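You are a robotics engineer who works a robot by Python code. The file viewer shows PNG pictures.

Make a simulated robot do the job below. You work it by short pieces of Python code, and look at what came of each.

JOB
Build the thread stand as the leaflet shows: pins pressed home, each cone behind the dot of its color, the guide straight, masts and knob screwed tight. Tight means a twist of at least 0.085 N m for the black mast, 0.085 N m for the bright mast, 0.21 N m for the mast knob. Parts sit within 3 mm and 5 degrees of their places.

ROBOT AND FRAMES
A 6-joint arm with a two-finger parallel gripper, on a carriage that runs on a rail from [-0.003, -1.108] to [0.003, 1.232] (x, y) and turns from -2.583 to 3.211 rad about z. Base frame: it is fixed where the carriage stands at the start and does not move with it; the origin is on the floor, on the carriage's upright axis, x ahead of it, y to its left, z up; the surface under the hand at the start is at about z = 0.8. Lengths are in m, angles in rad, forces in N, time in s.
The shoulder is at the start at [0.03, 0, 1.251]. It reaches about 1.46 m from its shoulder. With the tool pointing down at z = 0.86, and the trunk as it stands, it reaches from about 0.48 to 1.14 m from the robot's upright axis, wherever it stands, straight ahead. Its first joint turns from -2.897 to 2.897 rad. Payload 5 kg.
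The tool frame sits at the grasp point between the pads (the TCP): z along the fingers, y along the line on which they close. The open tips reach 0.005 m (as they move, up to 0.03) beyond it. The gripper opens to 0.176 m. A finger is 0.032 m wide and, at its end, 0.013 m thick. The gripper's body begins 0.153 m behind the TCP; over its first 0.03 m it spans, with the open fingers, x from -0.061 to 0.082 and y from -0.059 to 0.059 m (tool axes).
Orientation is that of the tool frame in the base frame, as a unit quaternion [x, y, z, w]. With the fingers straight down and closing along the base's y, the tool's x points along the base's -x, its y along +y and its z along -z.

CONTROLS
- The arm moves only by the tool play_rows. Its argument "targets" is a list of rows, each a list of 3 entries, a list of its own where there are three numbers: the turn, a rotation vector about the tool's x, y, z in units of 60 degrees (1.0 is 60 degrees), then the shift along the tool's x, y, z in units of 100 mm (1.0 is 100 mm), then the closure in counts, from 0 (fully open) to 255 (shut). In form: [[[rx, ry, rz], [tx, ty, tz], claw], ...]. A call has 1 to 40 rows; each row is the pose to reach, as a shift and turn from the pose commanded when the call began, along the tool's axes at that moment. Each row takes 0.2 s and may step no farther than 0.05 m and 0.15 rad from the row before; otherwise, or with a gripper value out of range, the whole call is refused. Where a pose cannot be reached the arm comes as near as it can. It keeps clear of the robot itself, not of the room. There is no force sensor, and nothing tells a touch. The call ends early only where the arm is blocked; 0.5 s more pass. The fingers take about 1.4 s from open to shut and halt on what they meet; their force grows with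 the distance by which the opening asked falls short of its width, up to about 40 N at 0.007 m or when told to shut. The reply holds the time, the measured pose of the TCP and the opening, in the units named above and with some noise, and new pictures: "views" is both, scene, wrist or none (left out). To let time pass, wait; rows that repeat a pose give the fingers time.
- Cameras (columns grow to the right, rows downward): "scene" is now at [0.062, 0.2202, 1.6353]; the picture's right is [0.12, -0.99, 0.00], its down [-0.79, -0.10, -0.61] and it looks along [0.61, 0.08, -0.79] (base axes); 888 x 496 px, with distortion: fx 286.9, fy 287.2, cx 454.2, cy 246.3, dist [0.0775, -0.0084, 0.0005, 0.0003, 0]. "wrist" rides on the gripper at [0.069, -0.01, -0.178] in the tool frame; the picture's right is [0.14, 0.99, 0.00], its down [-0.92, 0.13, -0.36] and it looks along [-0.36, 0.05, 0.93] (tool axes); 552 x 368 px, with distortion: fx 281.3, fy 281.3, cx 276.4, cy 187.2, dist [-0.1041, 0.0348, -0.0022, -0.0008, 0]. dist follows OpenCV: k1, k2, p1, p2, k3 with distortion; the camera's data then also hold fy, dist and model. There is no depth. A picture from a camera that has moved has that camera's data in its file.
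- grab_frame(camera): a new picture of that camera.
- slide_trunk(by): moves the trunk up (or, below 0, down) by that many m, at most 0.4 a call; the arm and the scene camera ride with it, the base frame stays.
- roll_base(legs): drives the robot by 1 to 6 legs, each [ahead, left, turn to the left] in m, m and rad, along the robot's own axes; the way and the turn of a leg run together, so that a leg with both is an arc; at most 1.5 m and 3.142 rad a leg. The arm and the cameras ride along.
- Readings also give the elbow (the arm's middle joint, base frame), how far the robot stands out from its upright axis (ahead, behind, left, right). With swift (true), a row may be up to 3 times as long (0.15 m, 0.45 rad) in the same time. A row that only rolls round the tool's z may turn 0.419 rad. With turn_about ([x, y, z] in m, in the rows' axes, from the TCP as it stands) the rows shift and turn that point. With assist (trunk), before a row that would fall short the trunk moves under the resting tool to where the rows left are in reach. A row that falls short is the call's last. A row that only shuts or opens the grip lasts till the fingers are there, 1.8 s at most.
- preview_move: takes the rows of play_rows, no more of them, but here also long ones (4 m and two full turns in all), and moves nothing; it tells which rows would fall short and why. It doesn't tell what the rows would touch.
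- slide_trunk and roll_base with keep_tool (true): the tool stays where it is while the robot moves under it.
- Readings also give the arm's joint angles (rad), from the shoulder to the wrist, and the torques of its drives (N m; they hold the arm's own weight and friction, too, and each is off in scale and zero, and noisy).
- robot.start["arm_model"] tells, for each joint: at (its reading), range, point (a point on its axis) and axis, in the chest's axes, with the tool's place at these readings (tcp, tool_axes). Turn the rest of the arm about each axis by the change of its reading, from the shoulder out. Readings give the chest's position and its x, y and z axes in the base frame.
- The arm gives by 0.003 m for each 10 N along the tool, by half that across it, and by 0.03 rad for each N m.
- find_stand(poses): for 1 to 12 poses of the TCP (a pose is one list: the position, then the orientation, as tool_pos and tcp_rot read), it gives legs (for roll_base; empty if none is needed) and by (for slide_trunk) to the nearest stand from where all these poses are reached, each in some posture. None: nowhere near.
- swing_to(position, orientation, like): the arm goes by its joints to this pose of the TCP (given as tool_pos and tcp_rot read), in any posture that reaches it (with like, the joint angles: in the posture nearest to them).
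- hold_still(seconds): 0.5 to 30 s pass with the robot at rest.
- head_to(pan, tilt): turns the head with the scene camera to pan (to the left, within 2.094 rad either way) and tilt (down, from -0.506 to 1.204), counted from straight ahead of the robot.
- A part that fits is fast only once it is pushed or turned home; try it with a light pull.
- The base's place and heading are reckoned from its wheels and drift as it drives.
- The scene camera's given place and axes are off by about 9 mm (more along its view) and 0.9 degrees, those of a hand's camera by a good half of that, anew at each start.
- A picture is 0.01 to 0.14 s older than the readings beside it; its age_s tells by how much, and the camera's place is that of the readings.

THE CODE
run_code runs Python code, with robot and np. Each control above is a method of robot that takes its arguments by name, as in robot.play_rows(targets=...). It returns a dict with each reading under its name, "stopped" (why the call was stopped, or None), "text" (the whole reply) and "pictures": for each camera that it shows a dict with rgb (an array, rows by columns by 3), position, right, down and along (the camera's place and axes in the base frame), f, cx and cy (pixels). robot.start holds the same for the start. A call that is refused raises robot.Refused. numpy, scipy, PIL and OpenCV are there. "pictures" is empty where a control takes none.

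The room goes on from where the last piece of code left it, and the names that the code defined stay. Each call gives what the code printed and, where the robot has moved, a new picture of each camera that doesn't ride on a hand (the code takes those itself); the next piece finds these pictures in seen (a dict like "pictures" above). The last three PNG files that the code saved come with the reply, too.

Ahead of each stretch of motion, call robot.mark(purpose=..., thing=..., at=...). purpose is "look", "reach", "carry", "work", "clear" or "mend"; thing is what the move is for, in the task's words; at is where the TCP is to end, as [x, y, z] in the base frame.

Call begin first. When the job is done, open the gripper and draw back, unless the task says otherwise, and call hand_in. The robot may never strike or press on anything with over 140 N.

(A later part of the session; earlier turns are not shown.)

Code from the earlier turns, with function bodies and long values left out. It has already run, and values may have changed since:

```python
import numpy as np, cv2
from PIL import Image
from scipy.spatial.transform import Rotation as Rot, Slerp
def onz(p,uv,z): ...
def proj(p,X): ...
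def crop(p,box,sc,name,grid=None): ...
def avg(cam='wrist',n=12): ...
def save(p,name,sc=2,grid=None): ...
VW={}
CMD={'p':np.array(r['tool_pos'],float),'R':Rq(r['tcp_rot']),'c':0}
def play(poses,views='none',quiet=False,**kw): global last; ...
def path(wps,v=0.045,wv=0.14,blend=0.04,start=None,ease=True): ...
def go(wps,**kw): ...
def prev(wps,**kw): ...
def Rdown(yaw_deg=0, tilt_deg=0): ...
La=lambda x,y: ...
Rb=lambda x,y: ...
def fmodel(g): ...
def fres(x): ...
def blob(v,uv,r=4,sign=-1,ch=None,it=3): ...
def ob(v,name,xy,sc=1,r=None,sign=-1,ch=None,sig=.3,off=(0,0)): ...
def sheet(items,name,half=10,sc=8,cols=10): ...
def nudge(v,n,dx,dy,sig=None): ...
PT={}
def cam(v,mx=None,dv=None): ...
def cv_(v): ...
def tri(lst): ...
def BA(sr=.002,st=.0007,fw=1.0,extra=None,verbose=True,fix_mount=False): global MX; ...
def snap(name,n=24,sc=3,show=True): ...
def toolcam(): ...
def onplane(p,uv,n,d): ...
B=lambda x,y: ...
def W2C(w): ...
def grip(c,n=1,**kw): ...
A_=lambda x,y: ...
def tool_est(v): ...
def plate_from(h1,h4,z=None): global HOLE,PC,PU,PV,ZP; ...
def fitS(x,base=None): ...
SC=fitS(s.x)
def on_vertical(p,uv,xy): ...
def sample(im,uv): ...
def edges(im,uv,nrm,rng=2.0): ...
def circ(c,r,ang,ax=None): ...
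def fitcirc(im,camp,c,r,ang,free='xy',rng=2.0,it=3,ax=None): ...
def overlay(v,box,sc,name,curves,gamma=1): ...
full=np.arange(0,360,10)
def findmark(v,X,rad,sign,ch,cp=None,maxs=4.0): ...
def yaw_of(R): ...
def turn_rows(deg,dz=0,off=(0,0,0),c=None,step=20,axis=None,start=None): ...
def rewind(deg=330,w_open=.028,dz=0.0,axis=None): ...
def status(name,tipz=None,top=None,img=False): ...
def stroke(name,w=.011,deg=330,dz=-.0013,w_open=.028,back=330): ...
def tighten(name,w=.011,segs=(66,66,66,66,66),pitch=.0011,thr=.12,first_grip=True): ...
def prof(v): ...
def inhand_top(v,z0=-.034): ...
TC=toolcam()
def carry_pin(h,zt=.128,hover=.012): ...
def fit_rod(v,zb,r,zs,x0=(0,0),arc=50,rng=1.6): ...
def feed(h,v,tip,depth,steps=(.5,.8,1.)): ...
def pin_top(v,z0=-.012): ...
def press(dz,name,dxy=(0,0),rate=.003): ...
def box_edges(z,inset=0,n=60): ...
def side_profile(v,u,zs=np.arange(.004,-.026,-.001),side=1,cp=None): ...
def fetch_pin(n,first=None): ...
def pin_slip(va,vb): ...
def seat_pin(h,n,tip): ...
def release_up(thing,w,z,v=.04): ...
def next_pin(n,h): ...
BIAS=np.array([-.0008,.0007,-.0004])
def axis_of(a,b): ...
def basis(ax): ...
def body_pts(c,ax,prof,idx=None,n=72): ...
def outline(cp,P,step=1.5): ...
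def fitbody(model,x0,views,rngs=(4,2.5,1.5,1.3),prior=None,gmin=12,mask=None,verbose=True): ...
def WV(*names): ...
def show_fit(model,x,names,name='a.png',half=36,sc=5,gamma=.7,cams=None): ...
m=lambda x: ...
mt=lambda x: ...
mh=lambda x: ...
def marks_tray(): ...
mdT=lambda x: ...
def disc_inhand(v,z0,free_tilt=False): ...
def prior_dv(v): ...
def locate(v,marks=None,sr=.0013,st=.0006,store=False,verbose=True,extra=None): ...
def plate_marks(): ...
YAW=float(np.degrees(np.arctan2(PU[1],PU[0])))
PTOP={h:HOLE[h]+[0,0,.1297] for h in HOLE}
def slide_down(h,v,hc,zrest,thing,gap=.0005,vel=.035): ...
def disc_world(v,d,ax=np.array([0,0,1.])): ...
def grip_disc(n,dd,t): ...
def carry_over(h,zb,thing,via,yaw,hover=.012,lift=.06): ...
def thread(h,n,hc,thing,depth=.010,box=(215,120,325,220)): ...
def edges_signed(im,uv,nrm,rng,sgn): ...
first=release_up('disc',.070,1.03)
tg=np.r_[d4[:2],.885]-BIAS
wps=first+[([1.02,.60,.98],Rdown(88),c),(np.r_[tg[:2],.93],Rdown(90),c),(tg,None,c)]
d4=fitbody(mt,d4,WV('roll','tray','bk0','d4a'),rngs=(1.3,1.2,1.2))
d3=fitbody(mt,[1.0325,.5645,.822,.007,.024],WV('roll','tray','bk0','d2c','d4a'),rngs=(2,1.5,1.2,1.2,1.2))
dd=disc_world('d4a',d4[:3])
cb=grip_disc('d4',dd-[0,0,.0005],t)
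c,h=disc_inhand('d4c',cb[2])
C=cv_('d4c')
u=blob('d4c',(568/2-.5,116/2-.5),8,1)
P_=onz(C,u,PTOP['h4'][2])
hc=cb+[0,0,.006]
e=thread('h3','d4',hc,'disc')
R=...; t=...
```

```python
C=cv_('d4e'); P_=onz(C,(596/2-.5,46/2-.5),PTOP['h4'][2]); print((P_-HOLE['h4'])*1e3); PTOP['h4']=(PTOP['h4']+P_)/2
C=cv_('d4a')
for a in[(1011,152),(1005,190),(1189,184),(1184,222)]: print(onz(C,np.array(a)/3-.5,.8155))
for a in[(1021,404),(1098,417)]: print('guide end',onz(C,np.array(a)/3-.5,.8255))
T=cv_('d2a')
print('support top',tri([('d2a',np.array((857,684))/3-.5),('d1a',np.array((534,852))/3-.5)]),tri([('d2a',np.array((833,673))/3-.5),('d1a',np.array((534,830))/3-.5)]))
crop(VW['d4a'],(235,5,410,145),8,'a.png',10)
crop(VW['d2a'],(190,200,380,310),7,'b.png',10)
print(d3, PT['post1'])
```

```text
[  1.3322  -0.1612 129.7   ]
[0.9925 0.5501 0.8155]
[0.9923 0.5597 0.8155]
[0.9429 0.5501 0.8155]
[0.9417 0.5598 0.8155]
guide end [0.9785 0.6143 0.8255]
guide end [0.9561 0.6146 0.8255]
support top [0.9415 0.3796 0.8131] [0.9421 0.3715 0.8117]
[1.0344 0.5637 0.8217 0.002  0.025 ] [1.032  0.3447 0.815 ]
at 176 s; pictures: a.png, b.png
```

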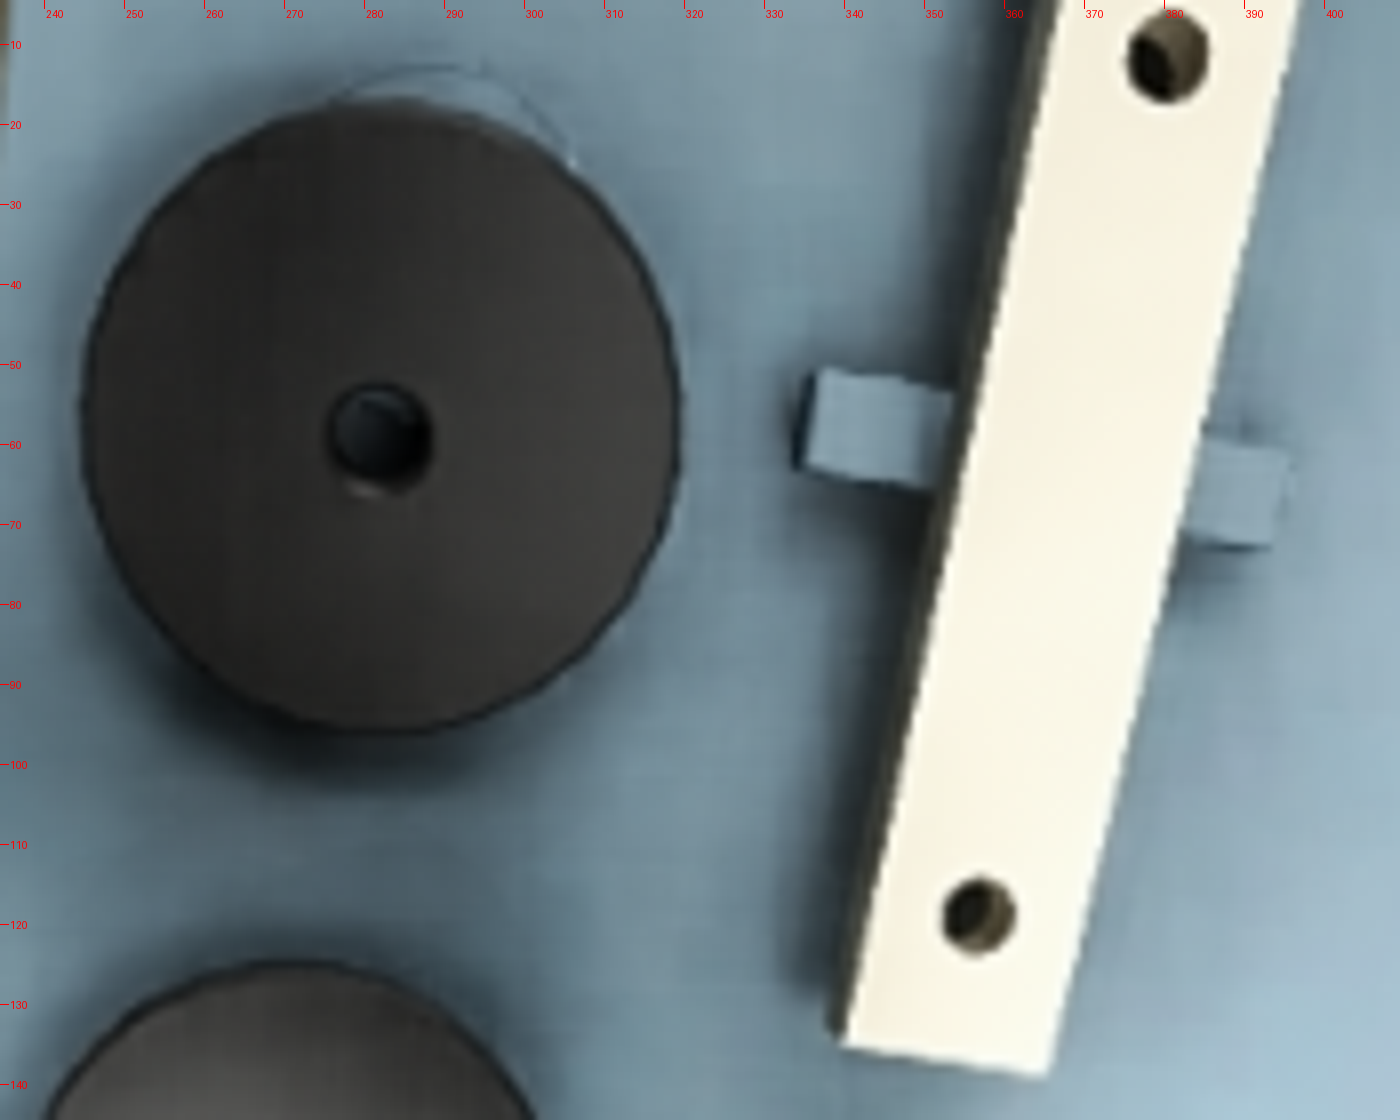

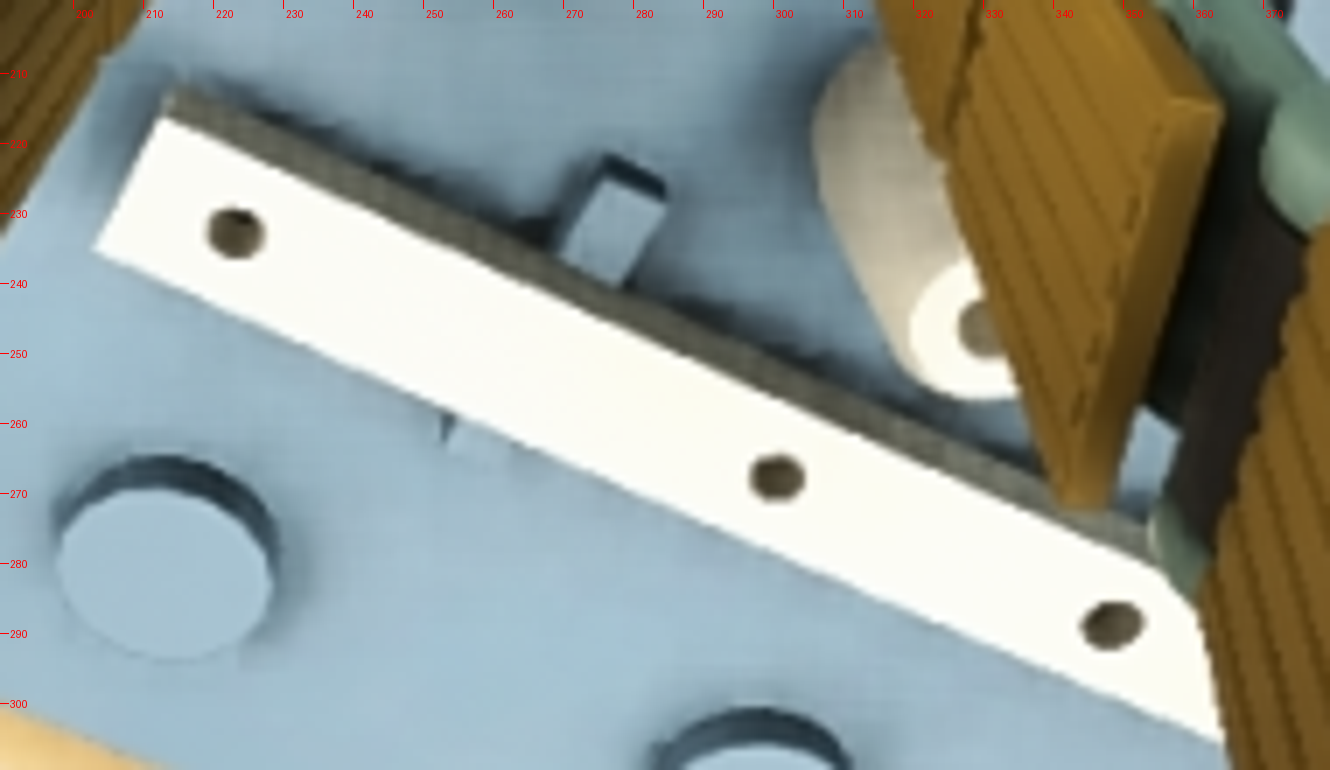

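```python
def R_from(zax,yaw_deg):
    R0=Rdown(yaw_deg); z0=R0.apply([0,0,1]); ax=np.cross(z0,zax); ang=np.arcsin(np.linalg.norm(ax))
    return Rot.from_rotvec(ax/np.linalg.norm(ax)*ang)*R0 if ang>1e-9 else R0
n3=axis_of(d3[3]*10,d3[4]*10); R3=R_from(-n3,90-np.degrees(np.arctan2(n3[0],n3[1]))); print(n3,R3.apply([0,1,0]))
first=release_up('disc',.070,1.03); c=W2C(.070)
tg=d3[:3]+n3*.065-BIAS
robot.mark(purpose='reach',thing='disc',at=list(map(float,tg)))
wps=first+[([.80,.15,1.03],Rdown(22),c),([1.02,.56,.97],R3,c),(tg+n3*.03,None,c),(tg,None,c)]
prev(wps,blend=.05); go(wps,blend=.05)
snap('d3a',sc=2); t,R=locate('d3a',marks_tray())
d3b=fitbody(mt,d3,WV('roll','tray','bk0','d2c','d4a','d4b','d4c','d3a'),rngs=(1.5,1.2,1.2)); show_fit(mt,d3b,['d4b','d4c','d3a'],'b.png',sc=4,half=52)
print(R.inv().apply(d3b[:3]-t),R.inv().apply(axis_of(d3b[3]*10,d3b[4]*10)))
```

```text
[0.0194 0.2421 0.9701] [-0.9968  0.0797  0.    ]
20 every row is in reach
t 180.8 pos [1.0348 0.5784 0.8859] err mm [-1.7 -0.4  0.7] mrad [-1.5  4.4 -0.6] w 0.0696 q [-0.208, 1.208, 0.0, 0.972, -0.272, 1.056, -1.134] tq [2.72, -82.17, 0.93, -16.13, -0.5, 0.94, -0.25]
d3a cam-derived err mm [-2.1  0.5 -0.4] mrad [-0.7  5.  -1.3]
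d3a ['g3', 'g4', 'ins3'] res 0.84 tool [1.036  0.5787 0.8844] vs cmd mm [-0.49 -0.01 -0.77] mrad [-0.7  4.5 -4.7] vs prior [-0.3  0.1 -3.4  1.3 -0.2 -0. ]
fit [1.0342 0.5638 0.8218 0.0017 0.025 ] med res 0.3 n 684
[-0.0006  0.0002  0.0644] [ 0.0008  0.0085 -1.    ]
at 181 s; pictures: scene, w.png, t.png, b.png
```

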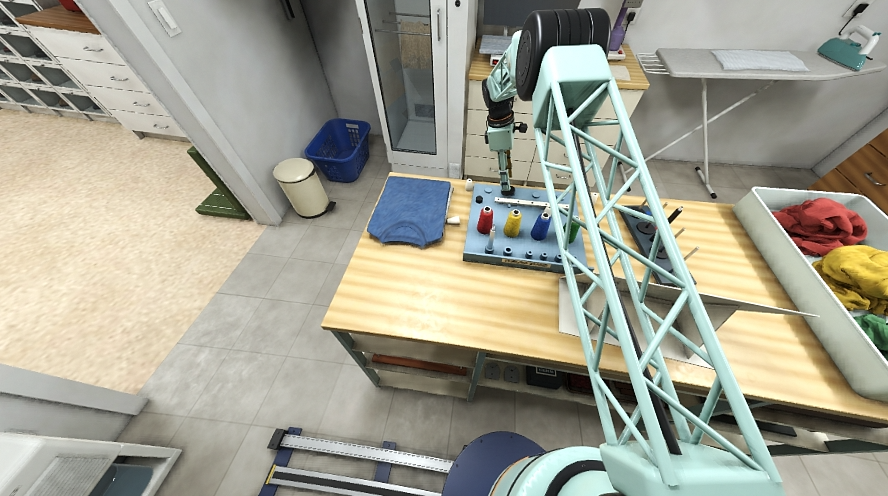

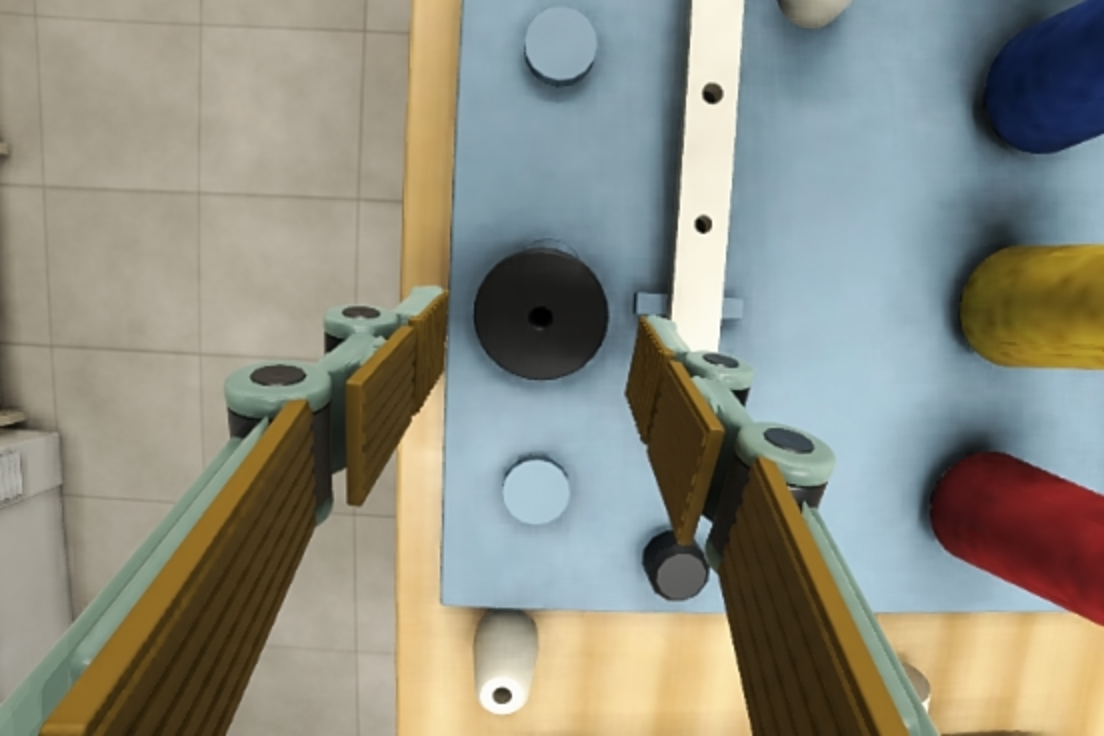

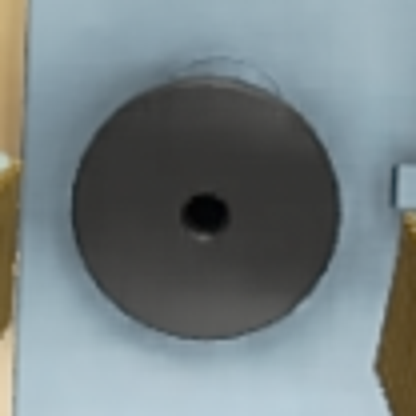

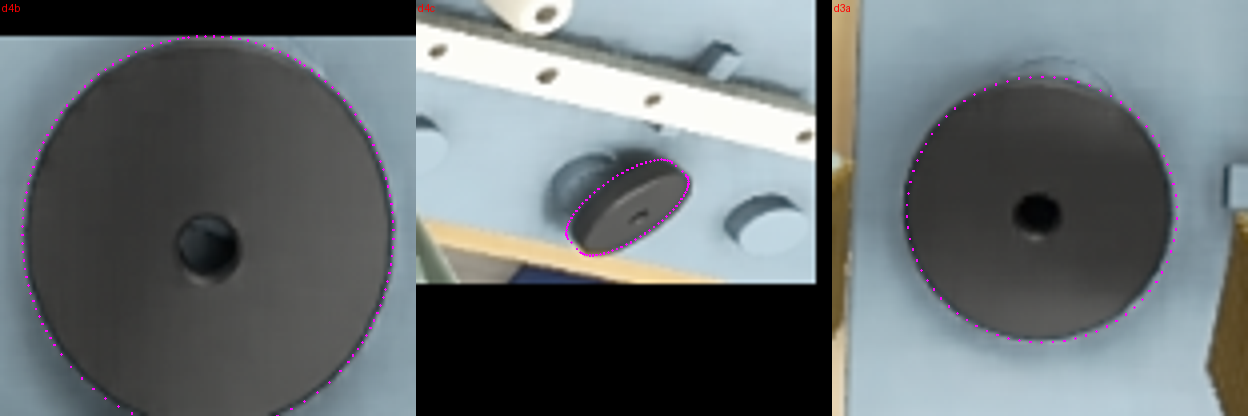

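```python
R_=CMD['R']; g=CMD['p']+R_.apply([-.0006,-.0004,.0644-.0242])
robot.mark(purpose='reach',thing='disc',at=list(map(float,g)))
ps=path([(g,None,W2C(.066))],v=.016); play(ps+[(g,R_,W2C(.053))])
snap('d3b',show=False); mk=marks_tray(); mk.pop('ins3'); t,R=locate('d3b',mk); zd=R.inv().apply(d3b[:3]-t)[2]; print('zd',zd); cb,h=disc_inhand('d3b',zd)
import shutil; shutil.copy('a.png','b.png')
assert .054<last['gripper_width']<.06
g=CMD['p'].copy(); tg=PTOP['h4']+[0,0,cb[2]+.018]-BIAS
robot.mark(purpose='carry',thing='disc',at=list(map(float,tg)))
go([(g+n3*.05,None,None),([.99,.50,.99],Rdown(72),None),([.72,.15,1.01],Rdown(15),None),(tg+[0,0,.015],Rdown(YAW),None),(tg,None,None)],blend=.05)
snap('d3c',sc=2)
def marks_leaf(): return {'Lr':(PT['Lr'],.003,1,(1,-1,0)),'Ly':(PT['Ly'],.003,1,(1,1,-1)),'Lk':(PT['Lk'],.0075,-1,None)}
t,R=locate('d3c',{**plate_marks(),**marks_leaf()}); c,h=disc_inhand('d3c',cb[2])
print('err',(PTOP['h4']-t-R.apply(cb+[0,0,.006]))*1e3)
```

```text
t 182.7 pos [1.0352 0.5679 0.8464] err mm [-1.  -1.7  0.4] mrad [-3.2 -2.5  0.3] w 0.0555 q [-0.197, 1.243, 0.0, 0.977, -0.281, 1.011, -1.127] tq [2.24, -84.92, 1.18, -15.02, -0.43, 0.61, -0.33]
d3b cam-derived err mm [-1.5 -0.9 -1.5] mrad [-1.3  0.6 -1.9]
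d3b ['g3', 'g4'] res 0.11 tool [1.0355 0.5686 0.8445] vs cmd mm [-0.7  -1.02 -1.51] mrad [-1.5 -1.4 -1. ] vs prior [ 0.  -0.   0.2  0.4  0.1 -0. ]
zd 0.023196044030617122
rim centre [-0.62  0.16] hole [-0.32 -0.04 23.2 ] 4.72 0.34
t 186.9 pos [0.7063 0.0252 0.9912] err mm [-0.5 -2.2  0.2] mrad [ 1.8  2.1 -1. ] w 0.0555 q [0.557, 0.777, 0.0, 1.749, -0.002, 0.62, -0.705] tq [1.39, -66.16, 2.63, -11.69, 0.45, 0.45, -0.33]
d3c cam-derived err mm [ 0.7 -1.4 -0.2] mrad [-0.4  1.4 -3.3]
d3c ['db', 'dr', 'dy', 'Lr'] res 0.15 tool [0.7067 0.0264 0.9905] vs cmd mm [-0.12 -1.02 -0.54] mrad [ 1.9  1.1 -1.9] vs prior [ 0.5 -0.3  0.6 -0.4  0.6  0.4]
rim centre [-1.69 -0.39] hole [-1.49 -0.17 23.2 ] 4.88 0.19
err [ -1.24     1.4175 -11.8583]
at 187 s; pictures: scene, b.png, w.png, a.png
```

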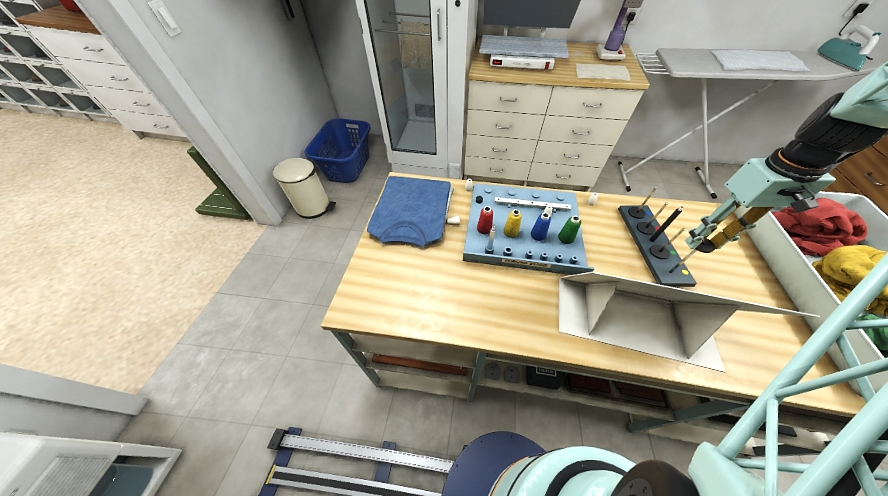

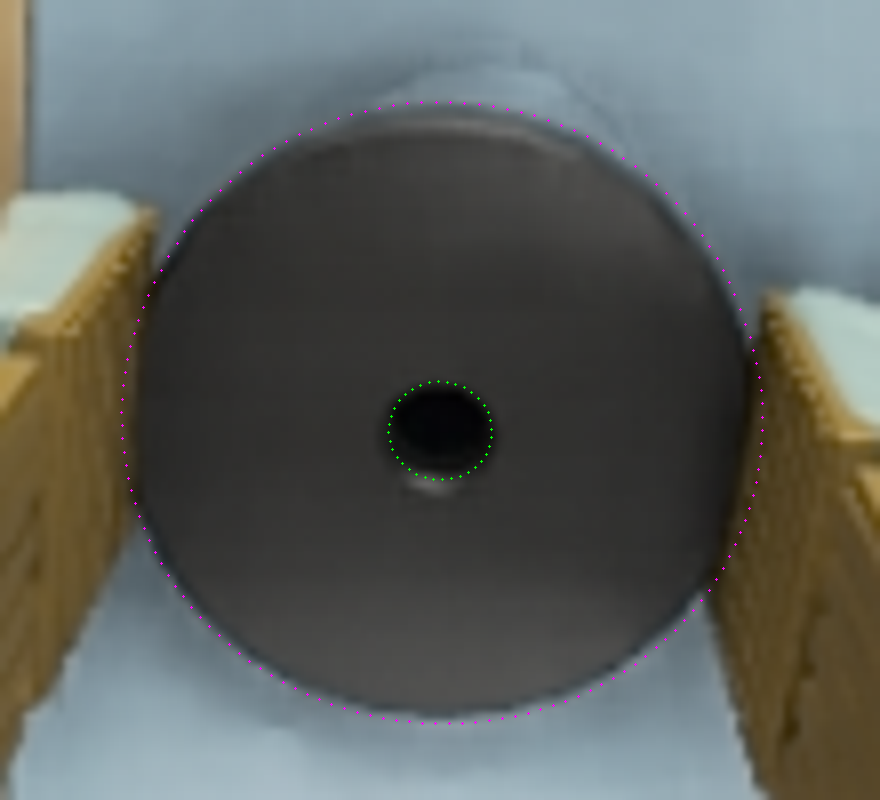

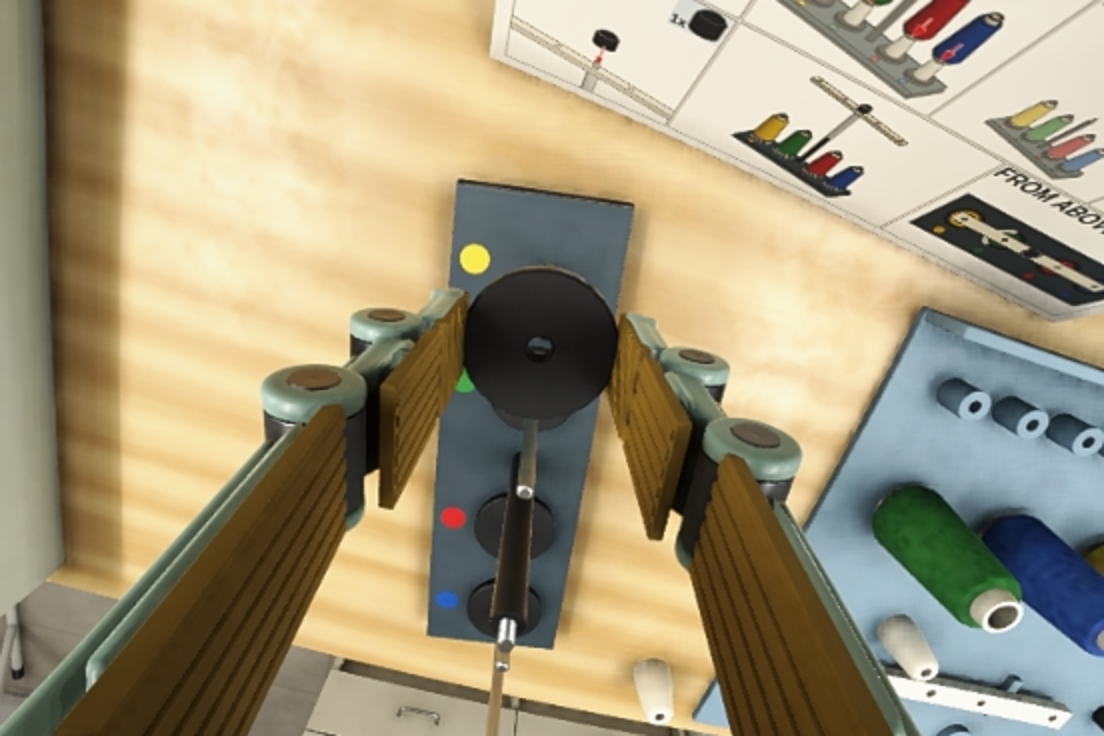

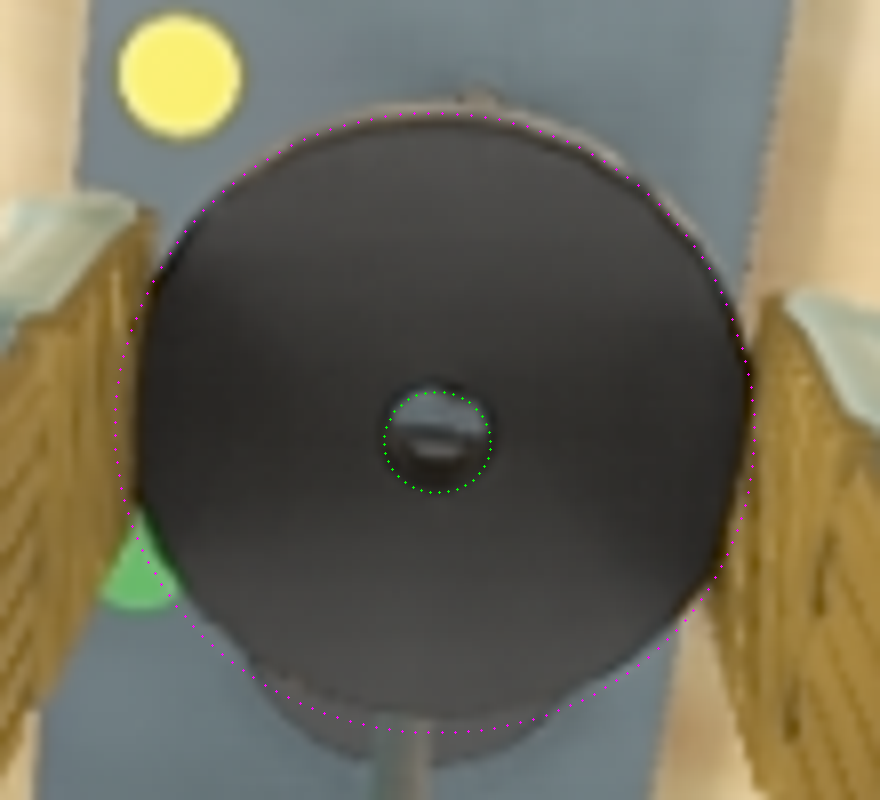

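```python
_pm=plate_marks
def plate_marks(): return {**_pm(),**marks_leaf()}
hc=np.array([-.0007,-.0001,cb[2]+.006]); e=thread('h4','d3',hc,'disc')
if e[2]>.008:
    slide_down('h4','d3d',hc,ZP,'disc',gap=.001); snap('d3e',n=12,show=False); t,R=locate('d3e'); print((HOLE['h4']-t-R.apply(hc))*1e3); save(VW['d3e'],'b.png',2)
```

```text
t 188.4 pos [0.7046 0.0278 0.9704] err mm [-0.8 -1.3  1.2] mrad [-2.3  3.8 -1. ] w 0.0555 q [0.555, 0.799, 0.0, 1.761, -0.005, 0.583, -0.7] tq [2.08, -65.92, 1.41, -11.46, 0.1, 0.46, -0.14]
d3d cam-derived err mm [0.8 0.  1.4] mrad [-1.3  2.2 -3. ]
d3d ['db', 'dr', 'dy', 'Lr'] res 0.25 tool [0.705  0.0289 0.9693] vs cmd mm [-0.47 -0.2   0.12] mrad [-1.7  2.  -2.3] vs prior [-0.5 -0.7  0.1 -0.6  0.3 -0.3]
on pin [ 0.3756 -0.7161  9.3428]
t 190.2 pos [0.7034 0.0285 0.8515] err mm [-0.9 -0.1  1.7] mrad [-1.8 -2.1 -3. ] w 0.0555 q [0.559, 0.948, 0.0, 1.766, 0.003, 0.424, -0.712] tq [0.87, -66.78, 0.73, -8.73, 0.27, 0.17, -0.17]
d3e cam-derived err mm [-0.7 -1.5  1.8] mrad [ 0.1 -5.9 -2.4]
d3e ['dr', 'dg'] res 0.43 tool [0.7029 0.0276 0.8511] vs cmd mm [-1.45 -1.03  1.23] mrad [-0.2 -5.  -0.5] vs prior [-0.  -0.7  2.6 -0.7 -0.4  0.4]
[ 0.7796  0.7841 -2.1151]
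at 190 s; pictures: scene, a.png, b.png
```

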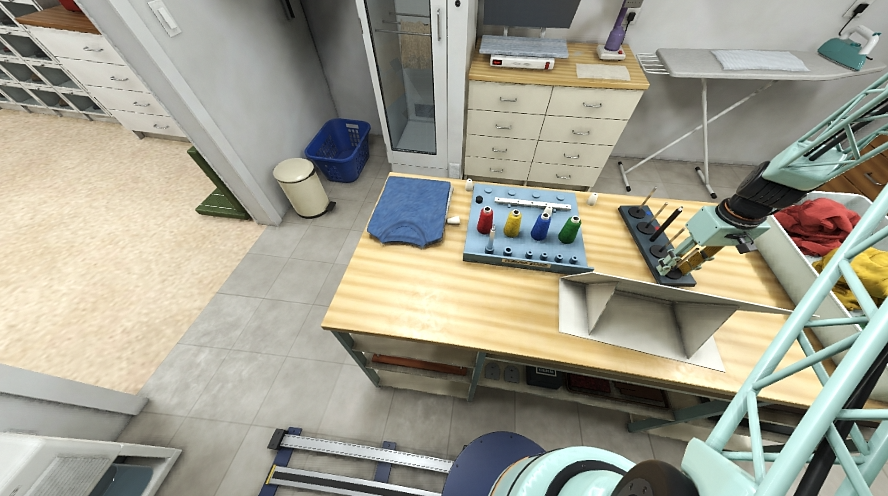

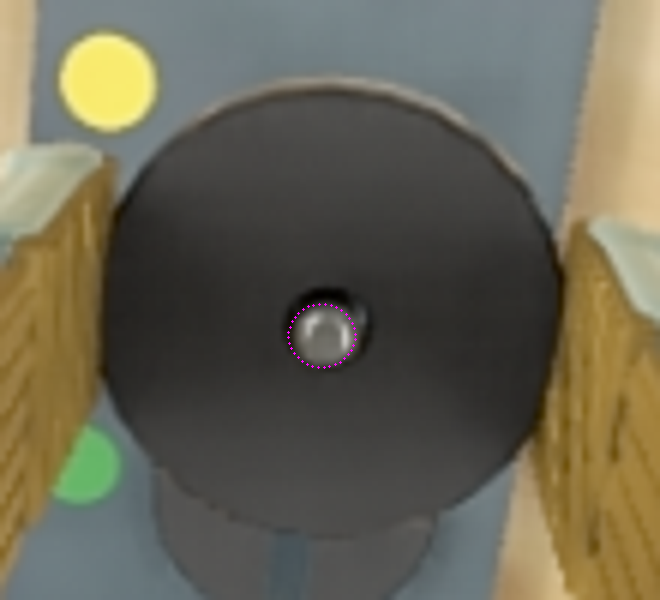

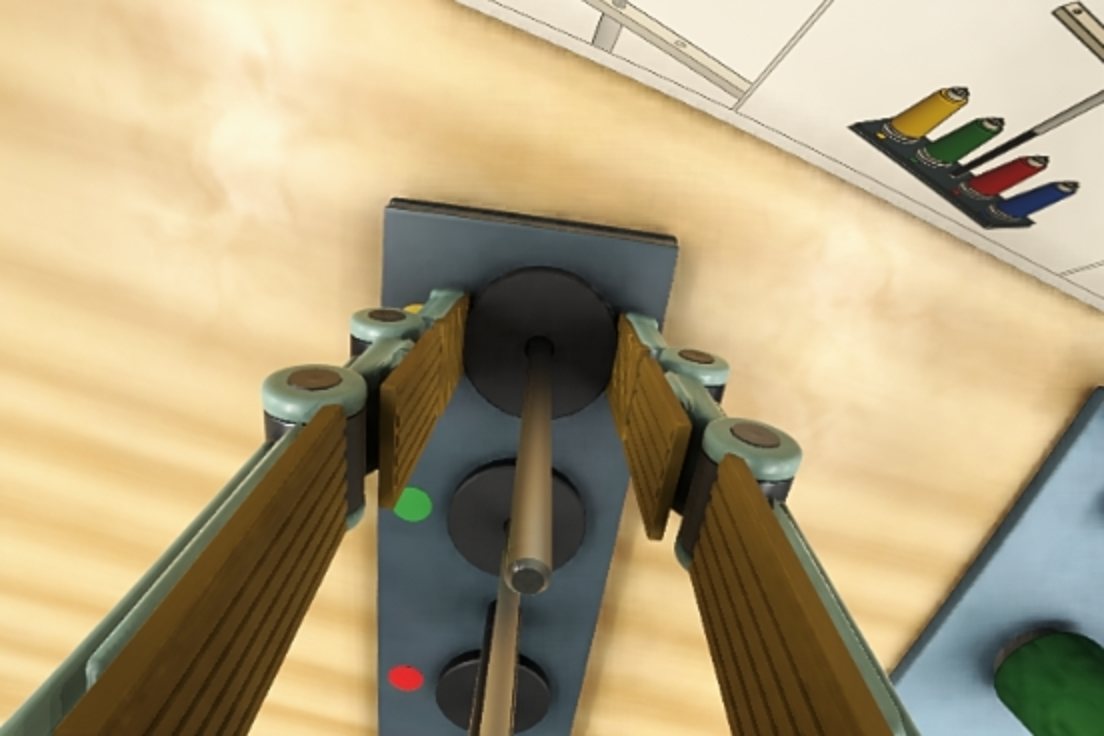

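```python
def hprof(x): # r_top, r_bot, height, band
    return [(x[0]-.0015,x[2]),(x[0],x[2]-.002),(x[1],x[3]),(x[1],.001),(x[1]-.001,0)]
mh=lambda x:body_pts(np.r_[x[:2],.8],np.array([0,0,1.]),hprof(x[2:]))
vs=['bk2','bk6','p4a','d1a','d1b','d4c','d3c']
i1=fitbody(mh,[1.030,.2213,.0115,.0165,.046,.008],WV(*vs),gmin=6,rngs=(1.3,1.2,1.2,1.2)); a=show_fit(mh,i1,['bk6','p4a','d1a','d4c'],None,sc=4,half=48,gamma=1.5)
HP=hprof(i1[2:])
def lying(x): 
    ax=np.array([np.cos(x[3]*10)*np.cos(x[4]*10),np.sin(x[3]*10)*np.cos(x[4]*10),np.sin(x[4]*10)]); return np.array(x[:3]),ax
ml=lambda x:body_pts(*lying(x),HP)
VW['S2']=avg('scene',10)
print(tri([('d4a',np.array((1312,812))/3-.5),(SC,(458.5,221))]),onz(cv_('d4a'),np.array((1312,812))/3-.5,.8165))
crop(VW['d4a'],(390,240,500,330),8,'b.png',10)
crop(VW['S2'],(430,205,475,240),20,'c.png',5)
Image.fromarray(a).save('a.png')
```

```text
fit [1.029  0.2212 0.0118 0.0164 0.0461 0.013 ] med res 0.24 n 743
[0.834  0.7461 0.8133] [0.8367 0.744  0.8165]
at 190 s; pictures: b.png, c.png, a.png
```

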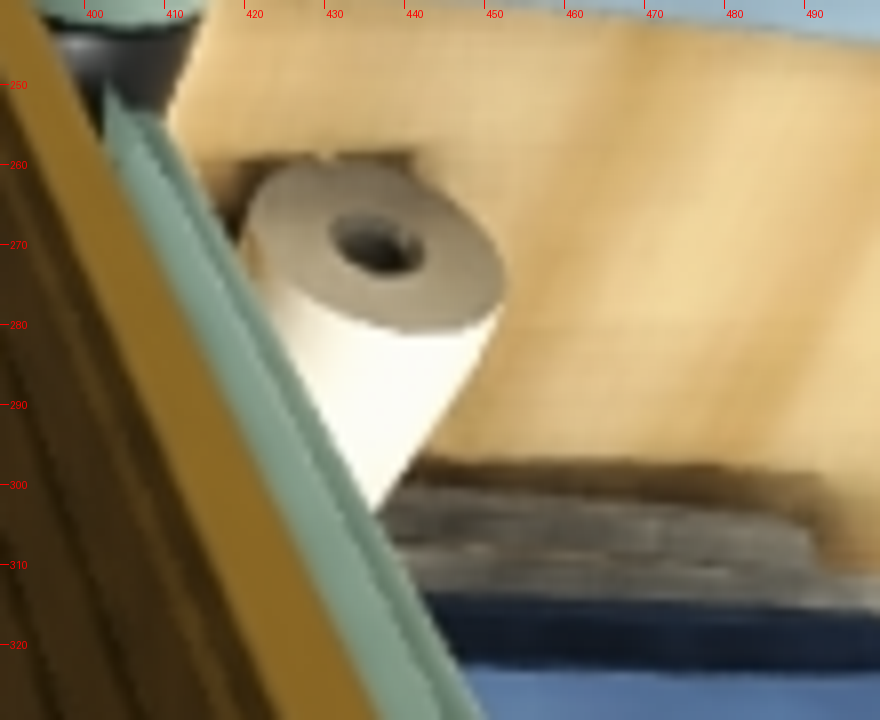

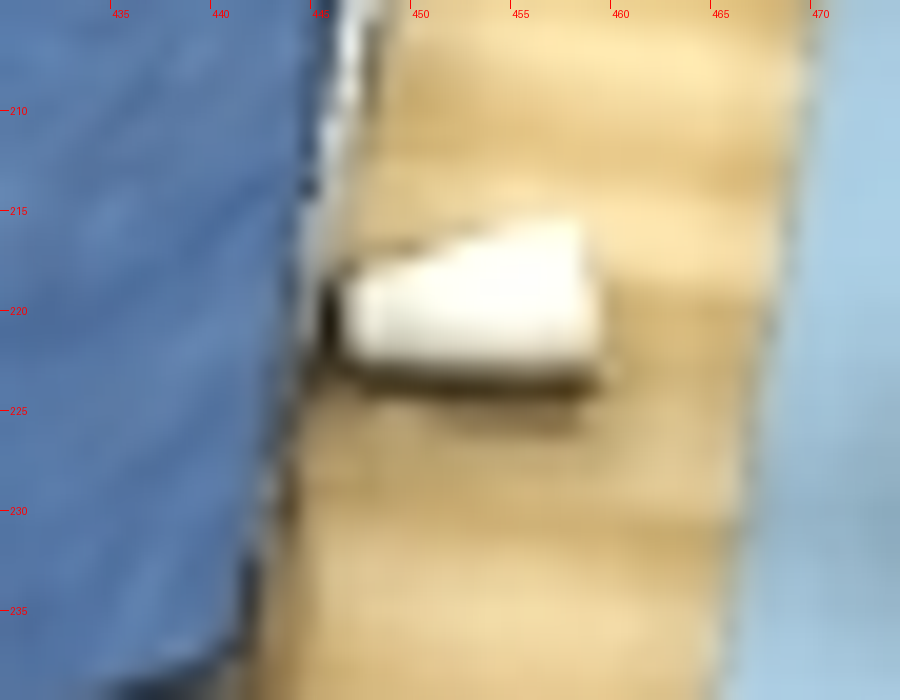

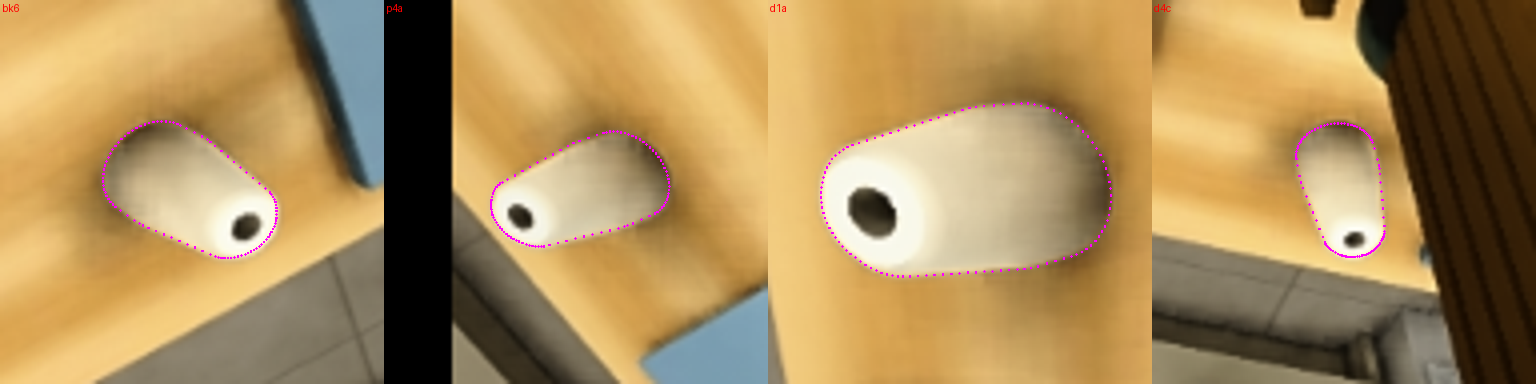

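```python
first=release_up('disc',.068,1.0); c=W2C(.048)
I1=np.array([1.0295,.2212,.8]); tg=I1+[0,0,.085]-BIAS
robot.mark(purpose='reach',thing='cone holder',at=list(map(float,tg)))
go(first+[([.76,.15,1.0],None,W2C(.062)),(tg+[-.01,0,.06],None,c),(tg,None,c)],blend=.05)
snap('i1a',sc=2); t,R=locate('i1a',{**marks_tray(),**_pm()})
def holder_world(v,I):
    x=fitbody(lambda x:body_pts(np.r_[x,I[2]],np.array([0,0,1.]),HP),I[:2],WV(v),rngs=(1.5,1.3,1.2),gmin=6)
    C=cv_(v); u=blob(v,proj(C,np.r_[x,I[2]+.046]),9); top=onz(C,u,I[2]+.046); print('outline',x,'hole',top); return np.r_[(x+top[:2])/2,I[2]]
I1=holder_world('i1a',I1)
```

```text
t 194.3 pos [1.0304 0.22   0.8854] err mm [ 0.1 -0.5  0. ] mrad [ 1.1 12.1 -3. ] w 0.0479 q [0.223, 1.183, 0.0, 1.005, -0.002, 0.962, -0.372] tq [0.98, -83.59, 1.22, -16.54, 0.27, 0.7, -0.32]
i1a cam-derived err mm [-0.3 -0.6  0.3] mrad [-0.3  8.2 -2.4]
i1a ['g1', 'g2', 'g3'] res 0.43 tool [1.0303 0.2206 0.8844] vs cmd mm [-0.    0.12 -1.01] mrad [ 0.5  9.8 -3.8] vs prior [-0.6 -0.1 -0.7 -0.   0.5 -0.2]
fit [1.0299 0.2209] med res 0.13 n 88
outline [1.0299 0.2209] hole [1.0306 0.221  0.846 ]
at 194 s; pictures: scene, w.png
```

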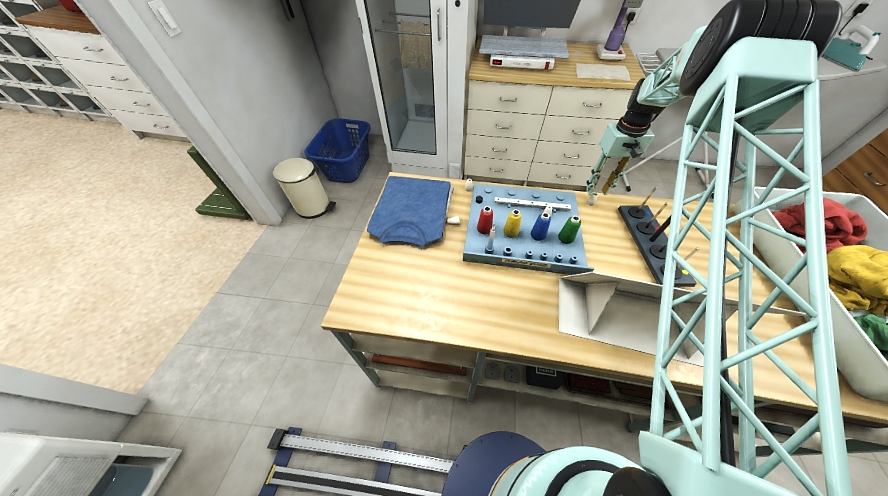

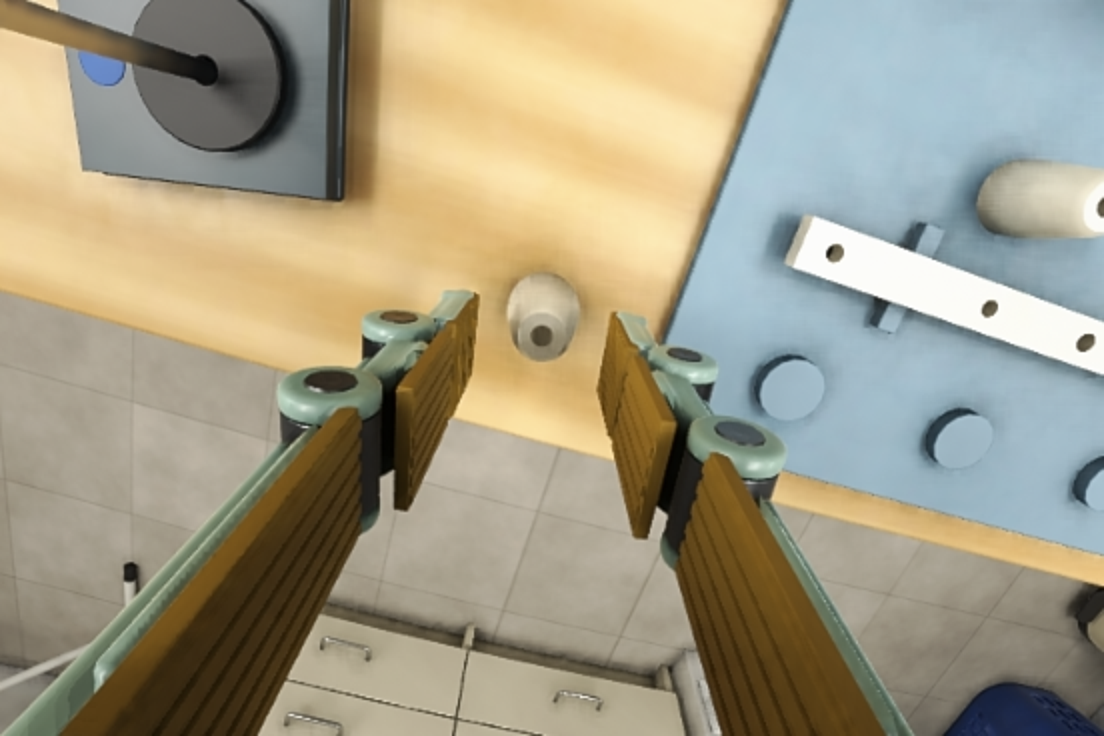

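```python
mhT=lambda x,zb:body_pts(np.array([x[0],x[1],zb]),np.array([x[2]*10 if len(x)>2 else 0,0,-1.]),HP)
def holder_inhand(v,zb,x0=(0,0)):
    im=VW[v]['rgb']
    u=blob(v,proj(TC,[x0[0],x0[1],zb-.046]),11); top=onplane(TC,u,[0,0,1],zb-.046)
    b,r_,e=fitcirc(im,TC,[top[0],top[1],zb-.001],.0164,np.arange(-55,56,4),'xy',rng=2)
    print('top hole',np.round(top*1e3,2),'foot',np.round(b*1e3,2),round(e,2))
    overlay(v,(235,130,305,215),8,'a.png',[proj(TC,circ(b,.0164,full)),proj(TC,circ(top,.0045,full)),proj(TC,circ(top,.0108,full))],1)
    return np.r_[b[:2],zb],top
def grip_holder(n,I,t,marks):
    e=t-CMD['p']; e[2]=(e[2]-.0004)/2; g=np.r_[I[:2],I[2]+.0328]-e
    robot.mark(purpose='reach',thing='cone holder',at=list(map(float,g)))
    ps=path([(g,None,W2C(.044))],v=.022); play(ps+[(g,CMD['R'],W2C(.028))])
    snap(n+'b',show=False); t,R=locate(n+'b',marks); zb=t[2]-I[2]; print('zb',zb); return holder_inhand(n+'b',zb)
hb,ht=grip_holder('i1',I1,t,marks_tray()); shutil.copy('a.png','b.png'); assert .029<last['gripper_width']<.035
carry_over('h2',hb[2],'cone holder',[([.93,.17,1.0],None,None)],YAW,hover=.016)
snap('i1c',sc=2); t,R=locate('i1c'); hb2,ht2=holder_inhand('i1c',hb[2]); print('err',(PTOP['h2']-t-R.apply(hb2))*1e3)
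```

```text
t 196.1 pos [1.0295 0.2195 0.8338] err mm [-0.7 -1.4  0.3] mrad [ 1.8  2.1 -1. ] w 0.0327 q [0.225, 1.232, 0.0, 1.011, 0.002, 0.901, -0.375] tq [1.6, -84.56, 1.01, -16.32, 0.11, 0.37, -0.22]
i1b cam-derived err mm [ 0.8 -0.3  1.2] mrad [ 2.7 -0.5 -2.2]
i1b ['g1'] res 0.11 tool [1.0295 0.2203 0.8334] vs cmd mm [-0.75 -0.59 -0.14] mrad [ 3.   0.5 -1.6] vs prior [ 0.   0.   0.4 -0.9  0.1  0. ]
zb 0.03336732061849135
top hole [ -2.23  -0.03 -12.63] foot [-0.63 -0.01 32.37] 0.19
t 198.4 pos [0.892  0.0546 0.9997] err mm [-1.2 -1.5  0.5] mrad [-4.1  1.7  1. ] w 0.0327 q [0.428, 0.944, 0.0, 1.311, -0.003, 0.888, -0.578] tq [1.68, -73.11, 1.06, -15.43, 0.37, 0.63, -0.26]
i1c cam-derived err mm [-1.3 -0.9  0.1] mrad [-2.5  0.1  1.1]
i1c ['dr', 'dg'] res 0.07 tool [0.8917 0.0562 0.9988] vs cmd mm [-1.57  0.12 -0.41] mrad [-2.   1.   0.4] vs prior [ 0.7  0.4 -0.3 -0.4  1.2  0.2]
top hole [ -1.25  -0.48 -12.63] foot [-0.65 -0.24 32.37] 0.04
err [  0.1235   0.7813 -15.9856]
at 198 s; pictures: scene, b.png, w.png, a.png
```

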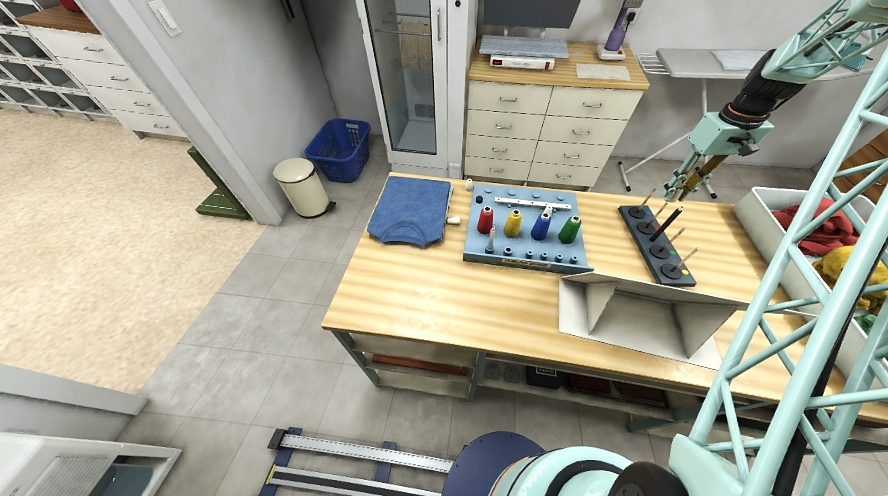

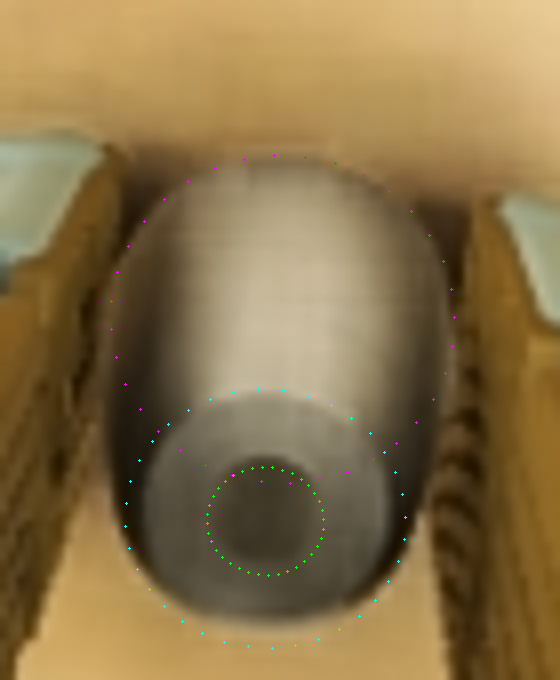

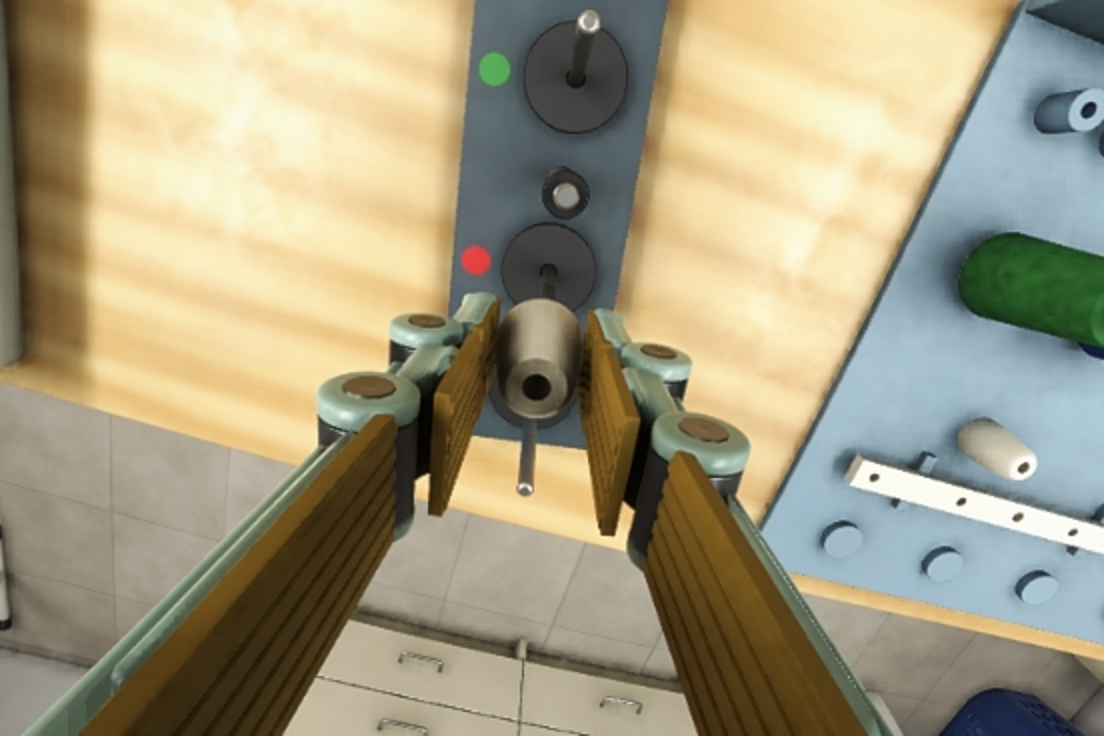

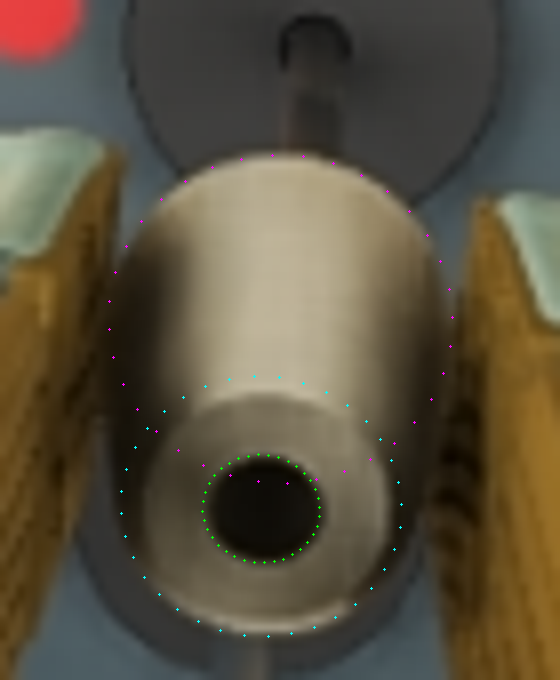

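```python
C=cv_('i1c'); u=blob('i1c',(588/2-.5,22/2-.5),8,1); P_=onz(C,u,PTOP['h3'][2]); print((P_-HOLE['h3'])*1e3); PTOP['h3']=P_
def place_holder(h,n,hc):
    e=thread(h,n,hc,'cone holder',depth=.012,box=(225,120,315,220))
    if e[2]<.009: print('STUCK'); return False
    slide_down(h,n+'d',hc,ZP+.006,'cone holder',gap=-.0005,vel=.03); snap(n+'e',n=12,show=False); t,R=locate(n+'e'); print('foot vs seat',(t+R.apply(hc)-HOLE[h]-[0,0,.006])*1e3); save(VW[n+'e'],'b.png',2)
place_holder('h2','i1',np.array([-.0007,-.0002,hb[2]]))
```

```text
[ -3.1892  -0.304  129.7   ]
t 199.8 pos [0.8933 0.0557 0.9709] err mm [-0.  -1.2 -0.3] mrad [-4.1  1.7  1. ] w 0.0327 q [0.426, 0.97, 0.0, 1.319, -0.003, 0.852, -0.574] tq [0.77, -76.13, 0.89, -14.9, 0.29, 0.28, -0.36]
i1d cam-derived err mm [-1.  -0.7  0.5] mrad [-2.4 -1.3  0.1]
i1d ['dr', 'dg'] res 0.07 tool [0.8926 0.0567 0.9706] vs cmd mm [-0.75 -0.13 -0.58] mrad [-2.3  0.1 -0.3] vs prior [ 0.4  0.3 -0.5 -0.4  0.6  0.2]
on pin [-0.852   0.2616 12.1675]
t 201.1 pos [0.8913 0.0562 0.8635] err mm [-1.  -1.8  4.3] mrad [-4.1  1.7 -1. ] w 0.0327 q [0.426, 1.086, 0.0, 1.321, -0.003, 0.737, -0.574] tq [1.04, -71.78, 1.02, -10.85, 0.52, 0.36, -0.23]
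i1e cam-derived err mm [-1.5 -0.8  3. ] mrad [-1.8  0.4 -1.2]
i1e [] res 0 tool [0.8912 0.0569 0.862 ] vs cmd mm [-1.1  -1.13  2.76] mrad [-2.3  0.7 -1.5] vs prior [0. 0. 0. 0. 0. 0.]
foot vs seat [-0.3748 -1.0011  2.8408]
at 201 s; pictures: scene, a.png, b.png
```

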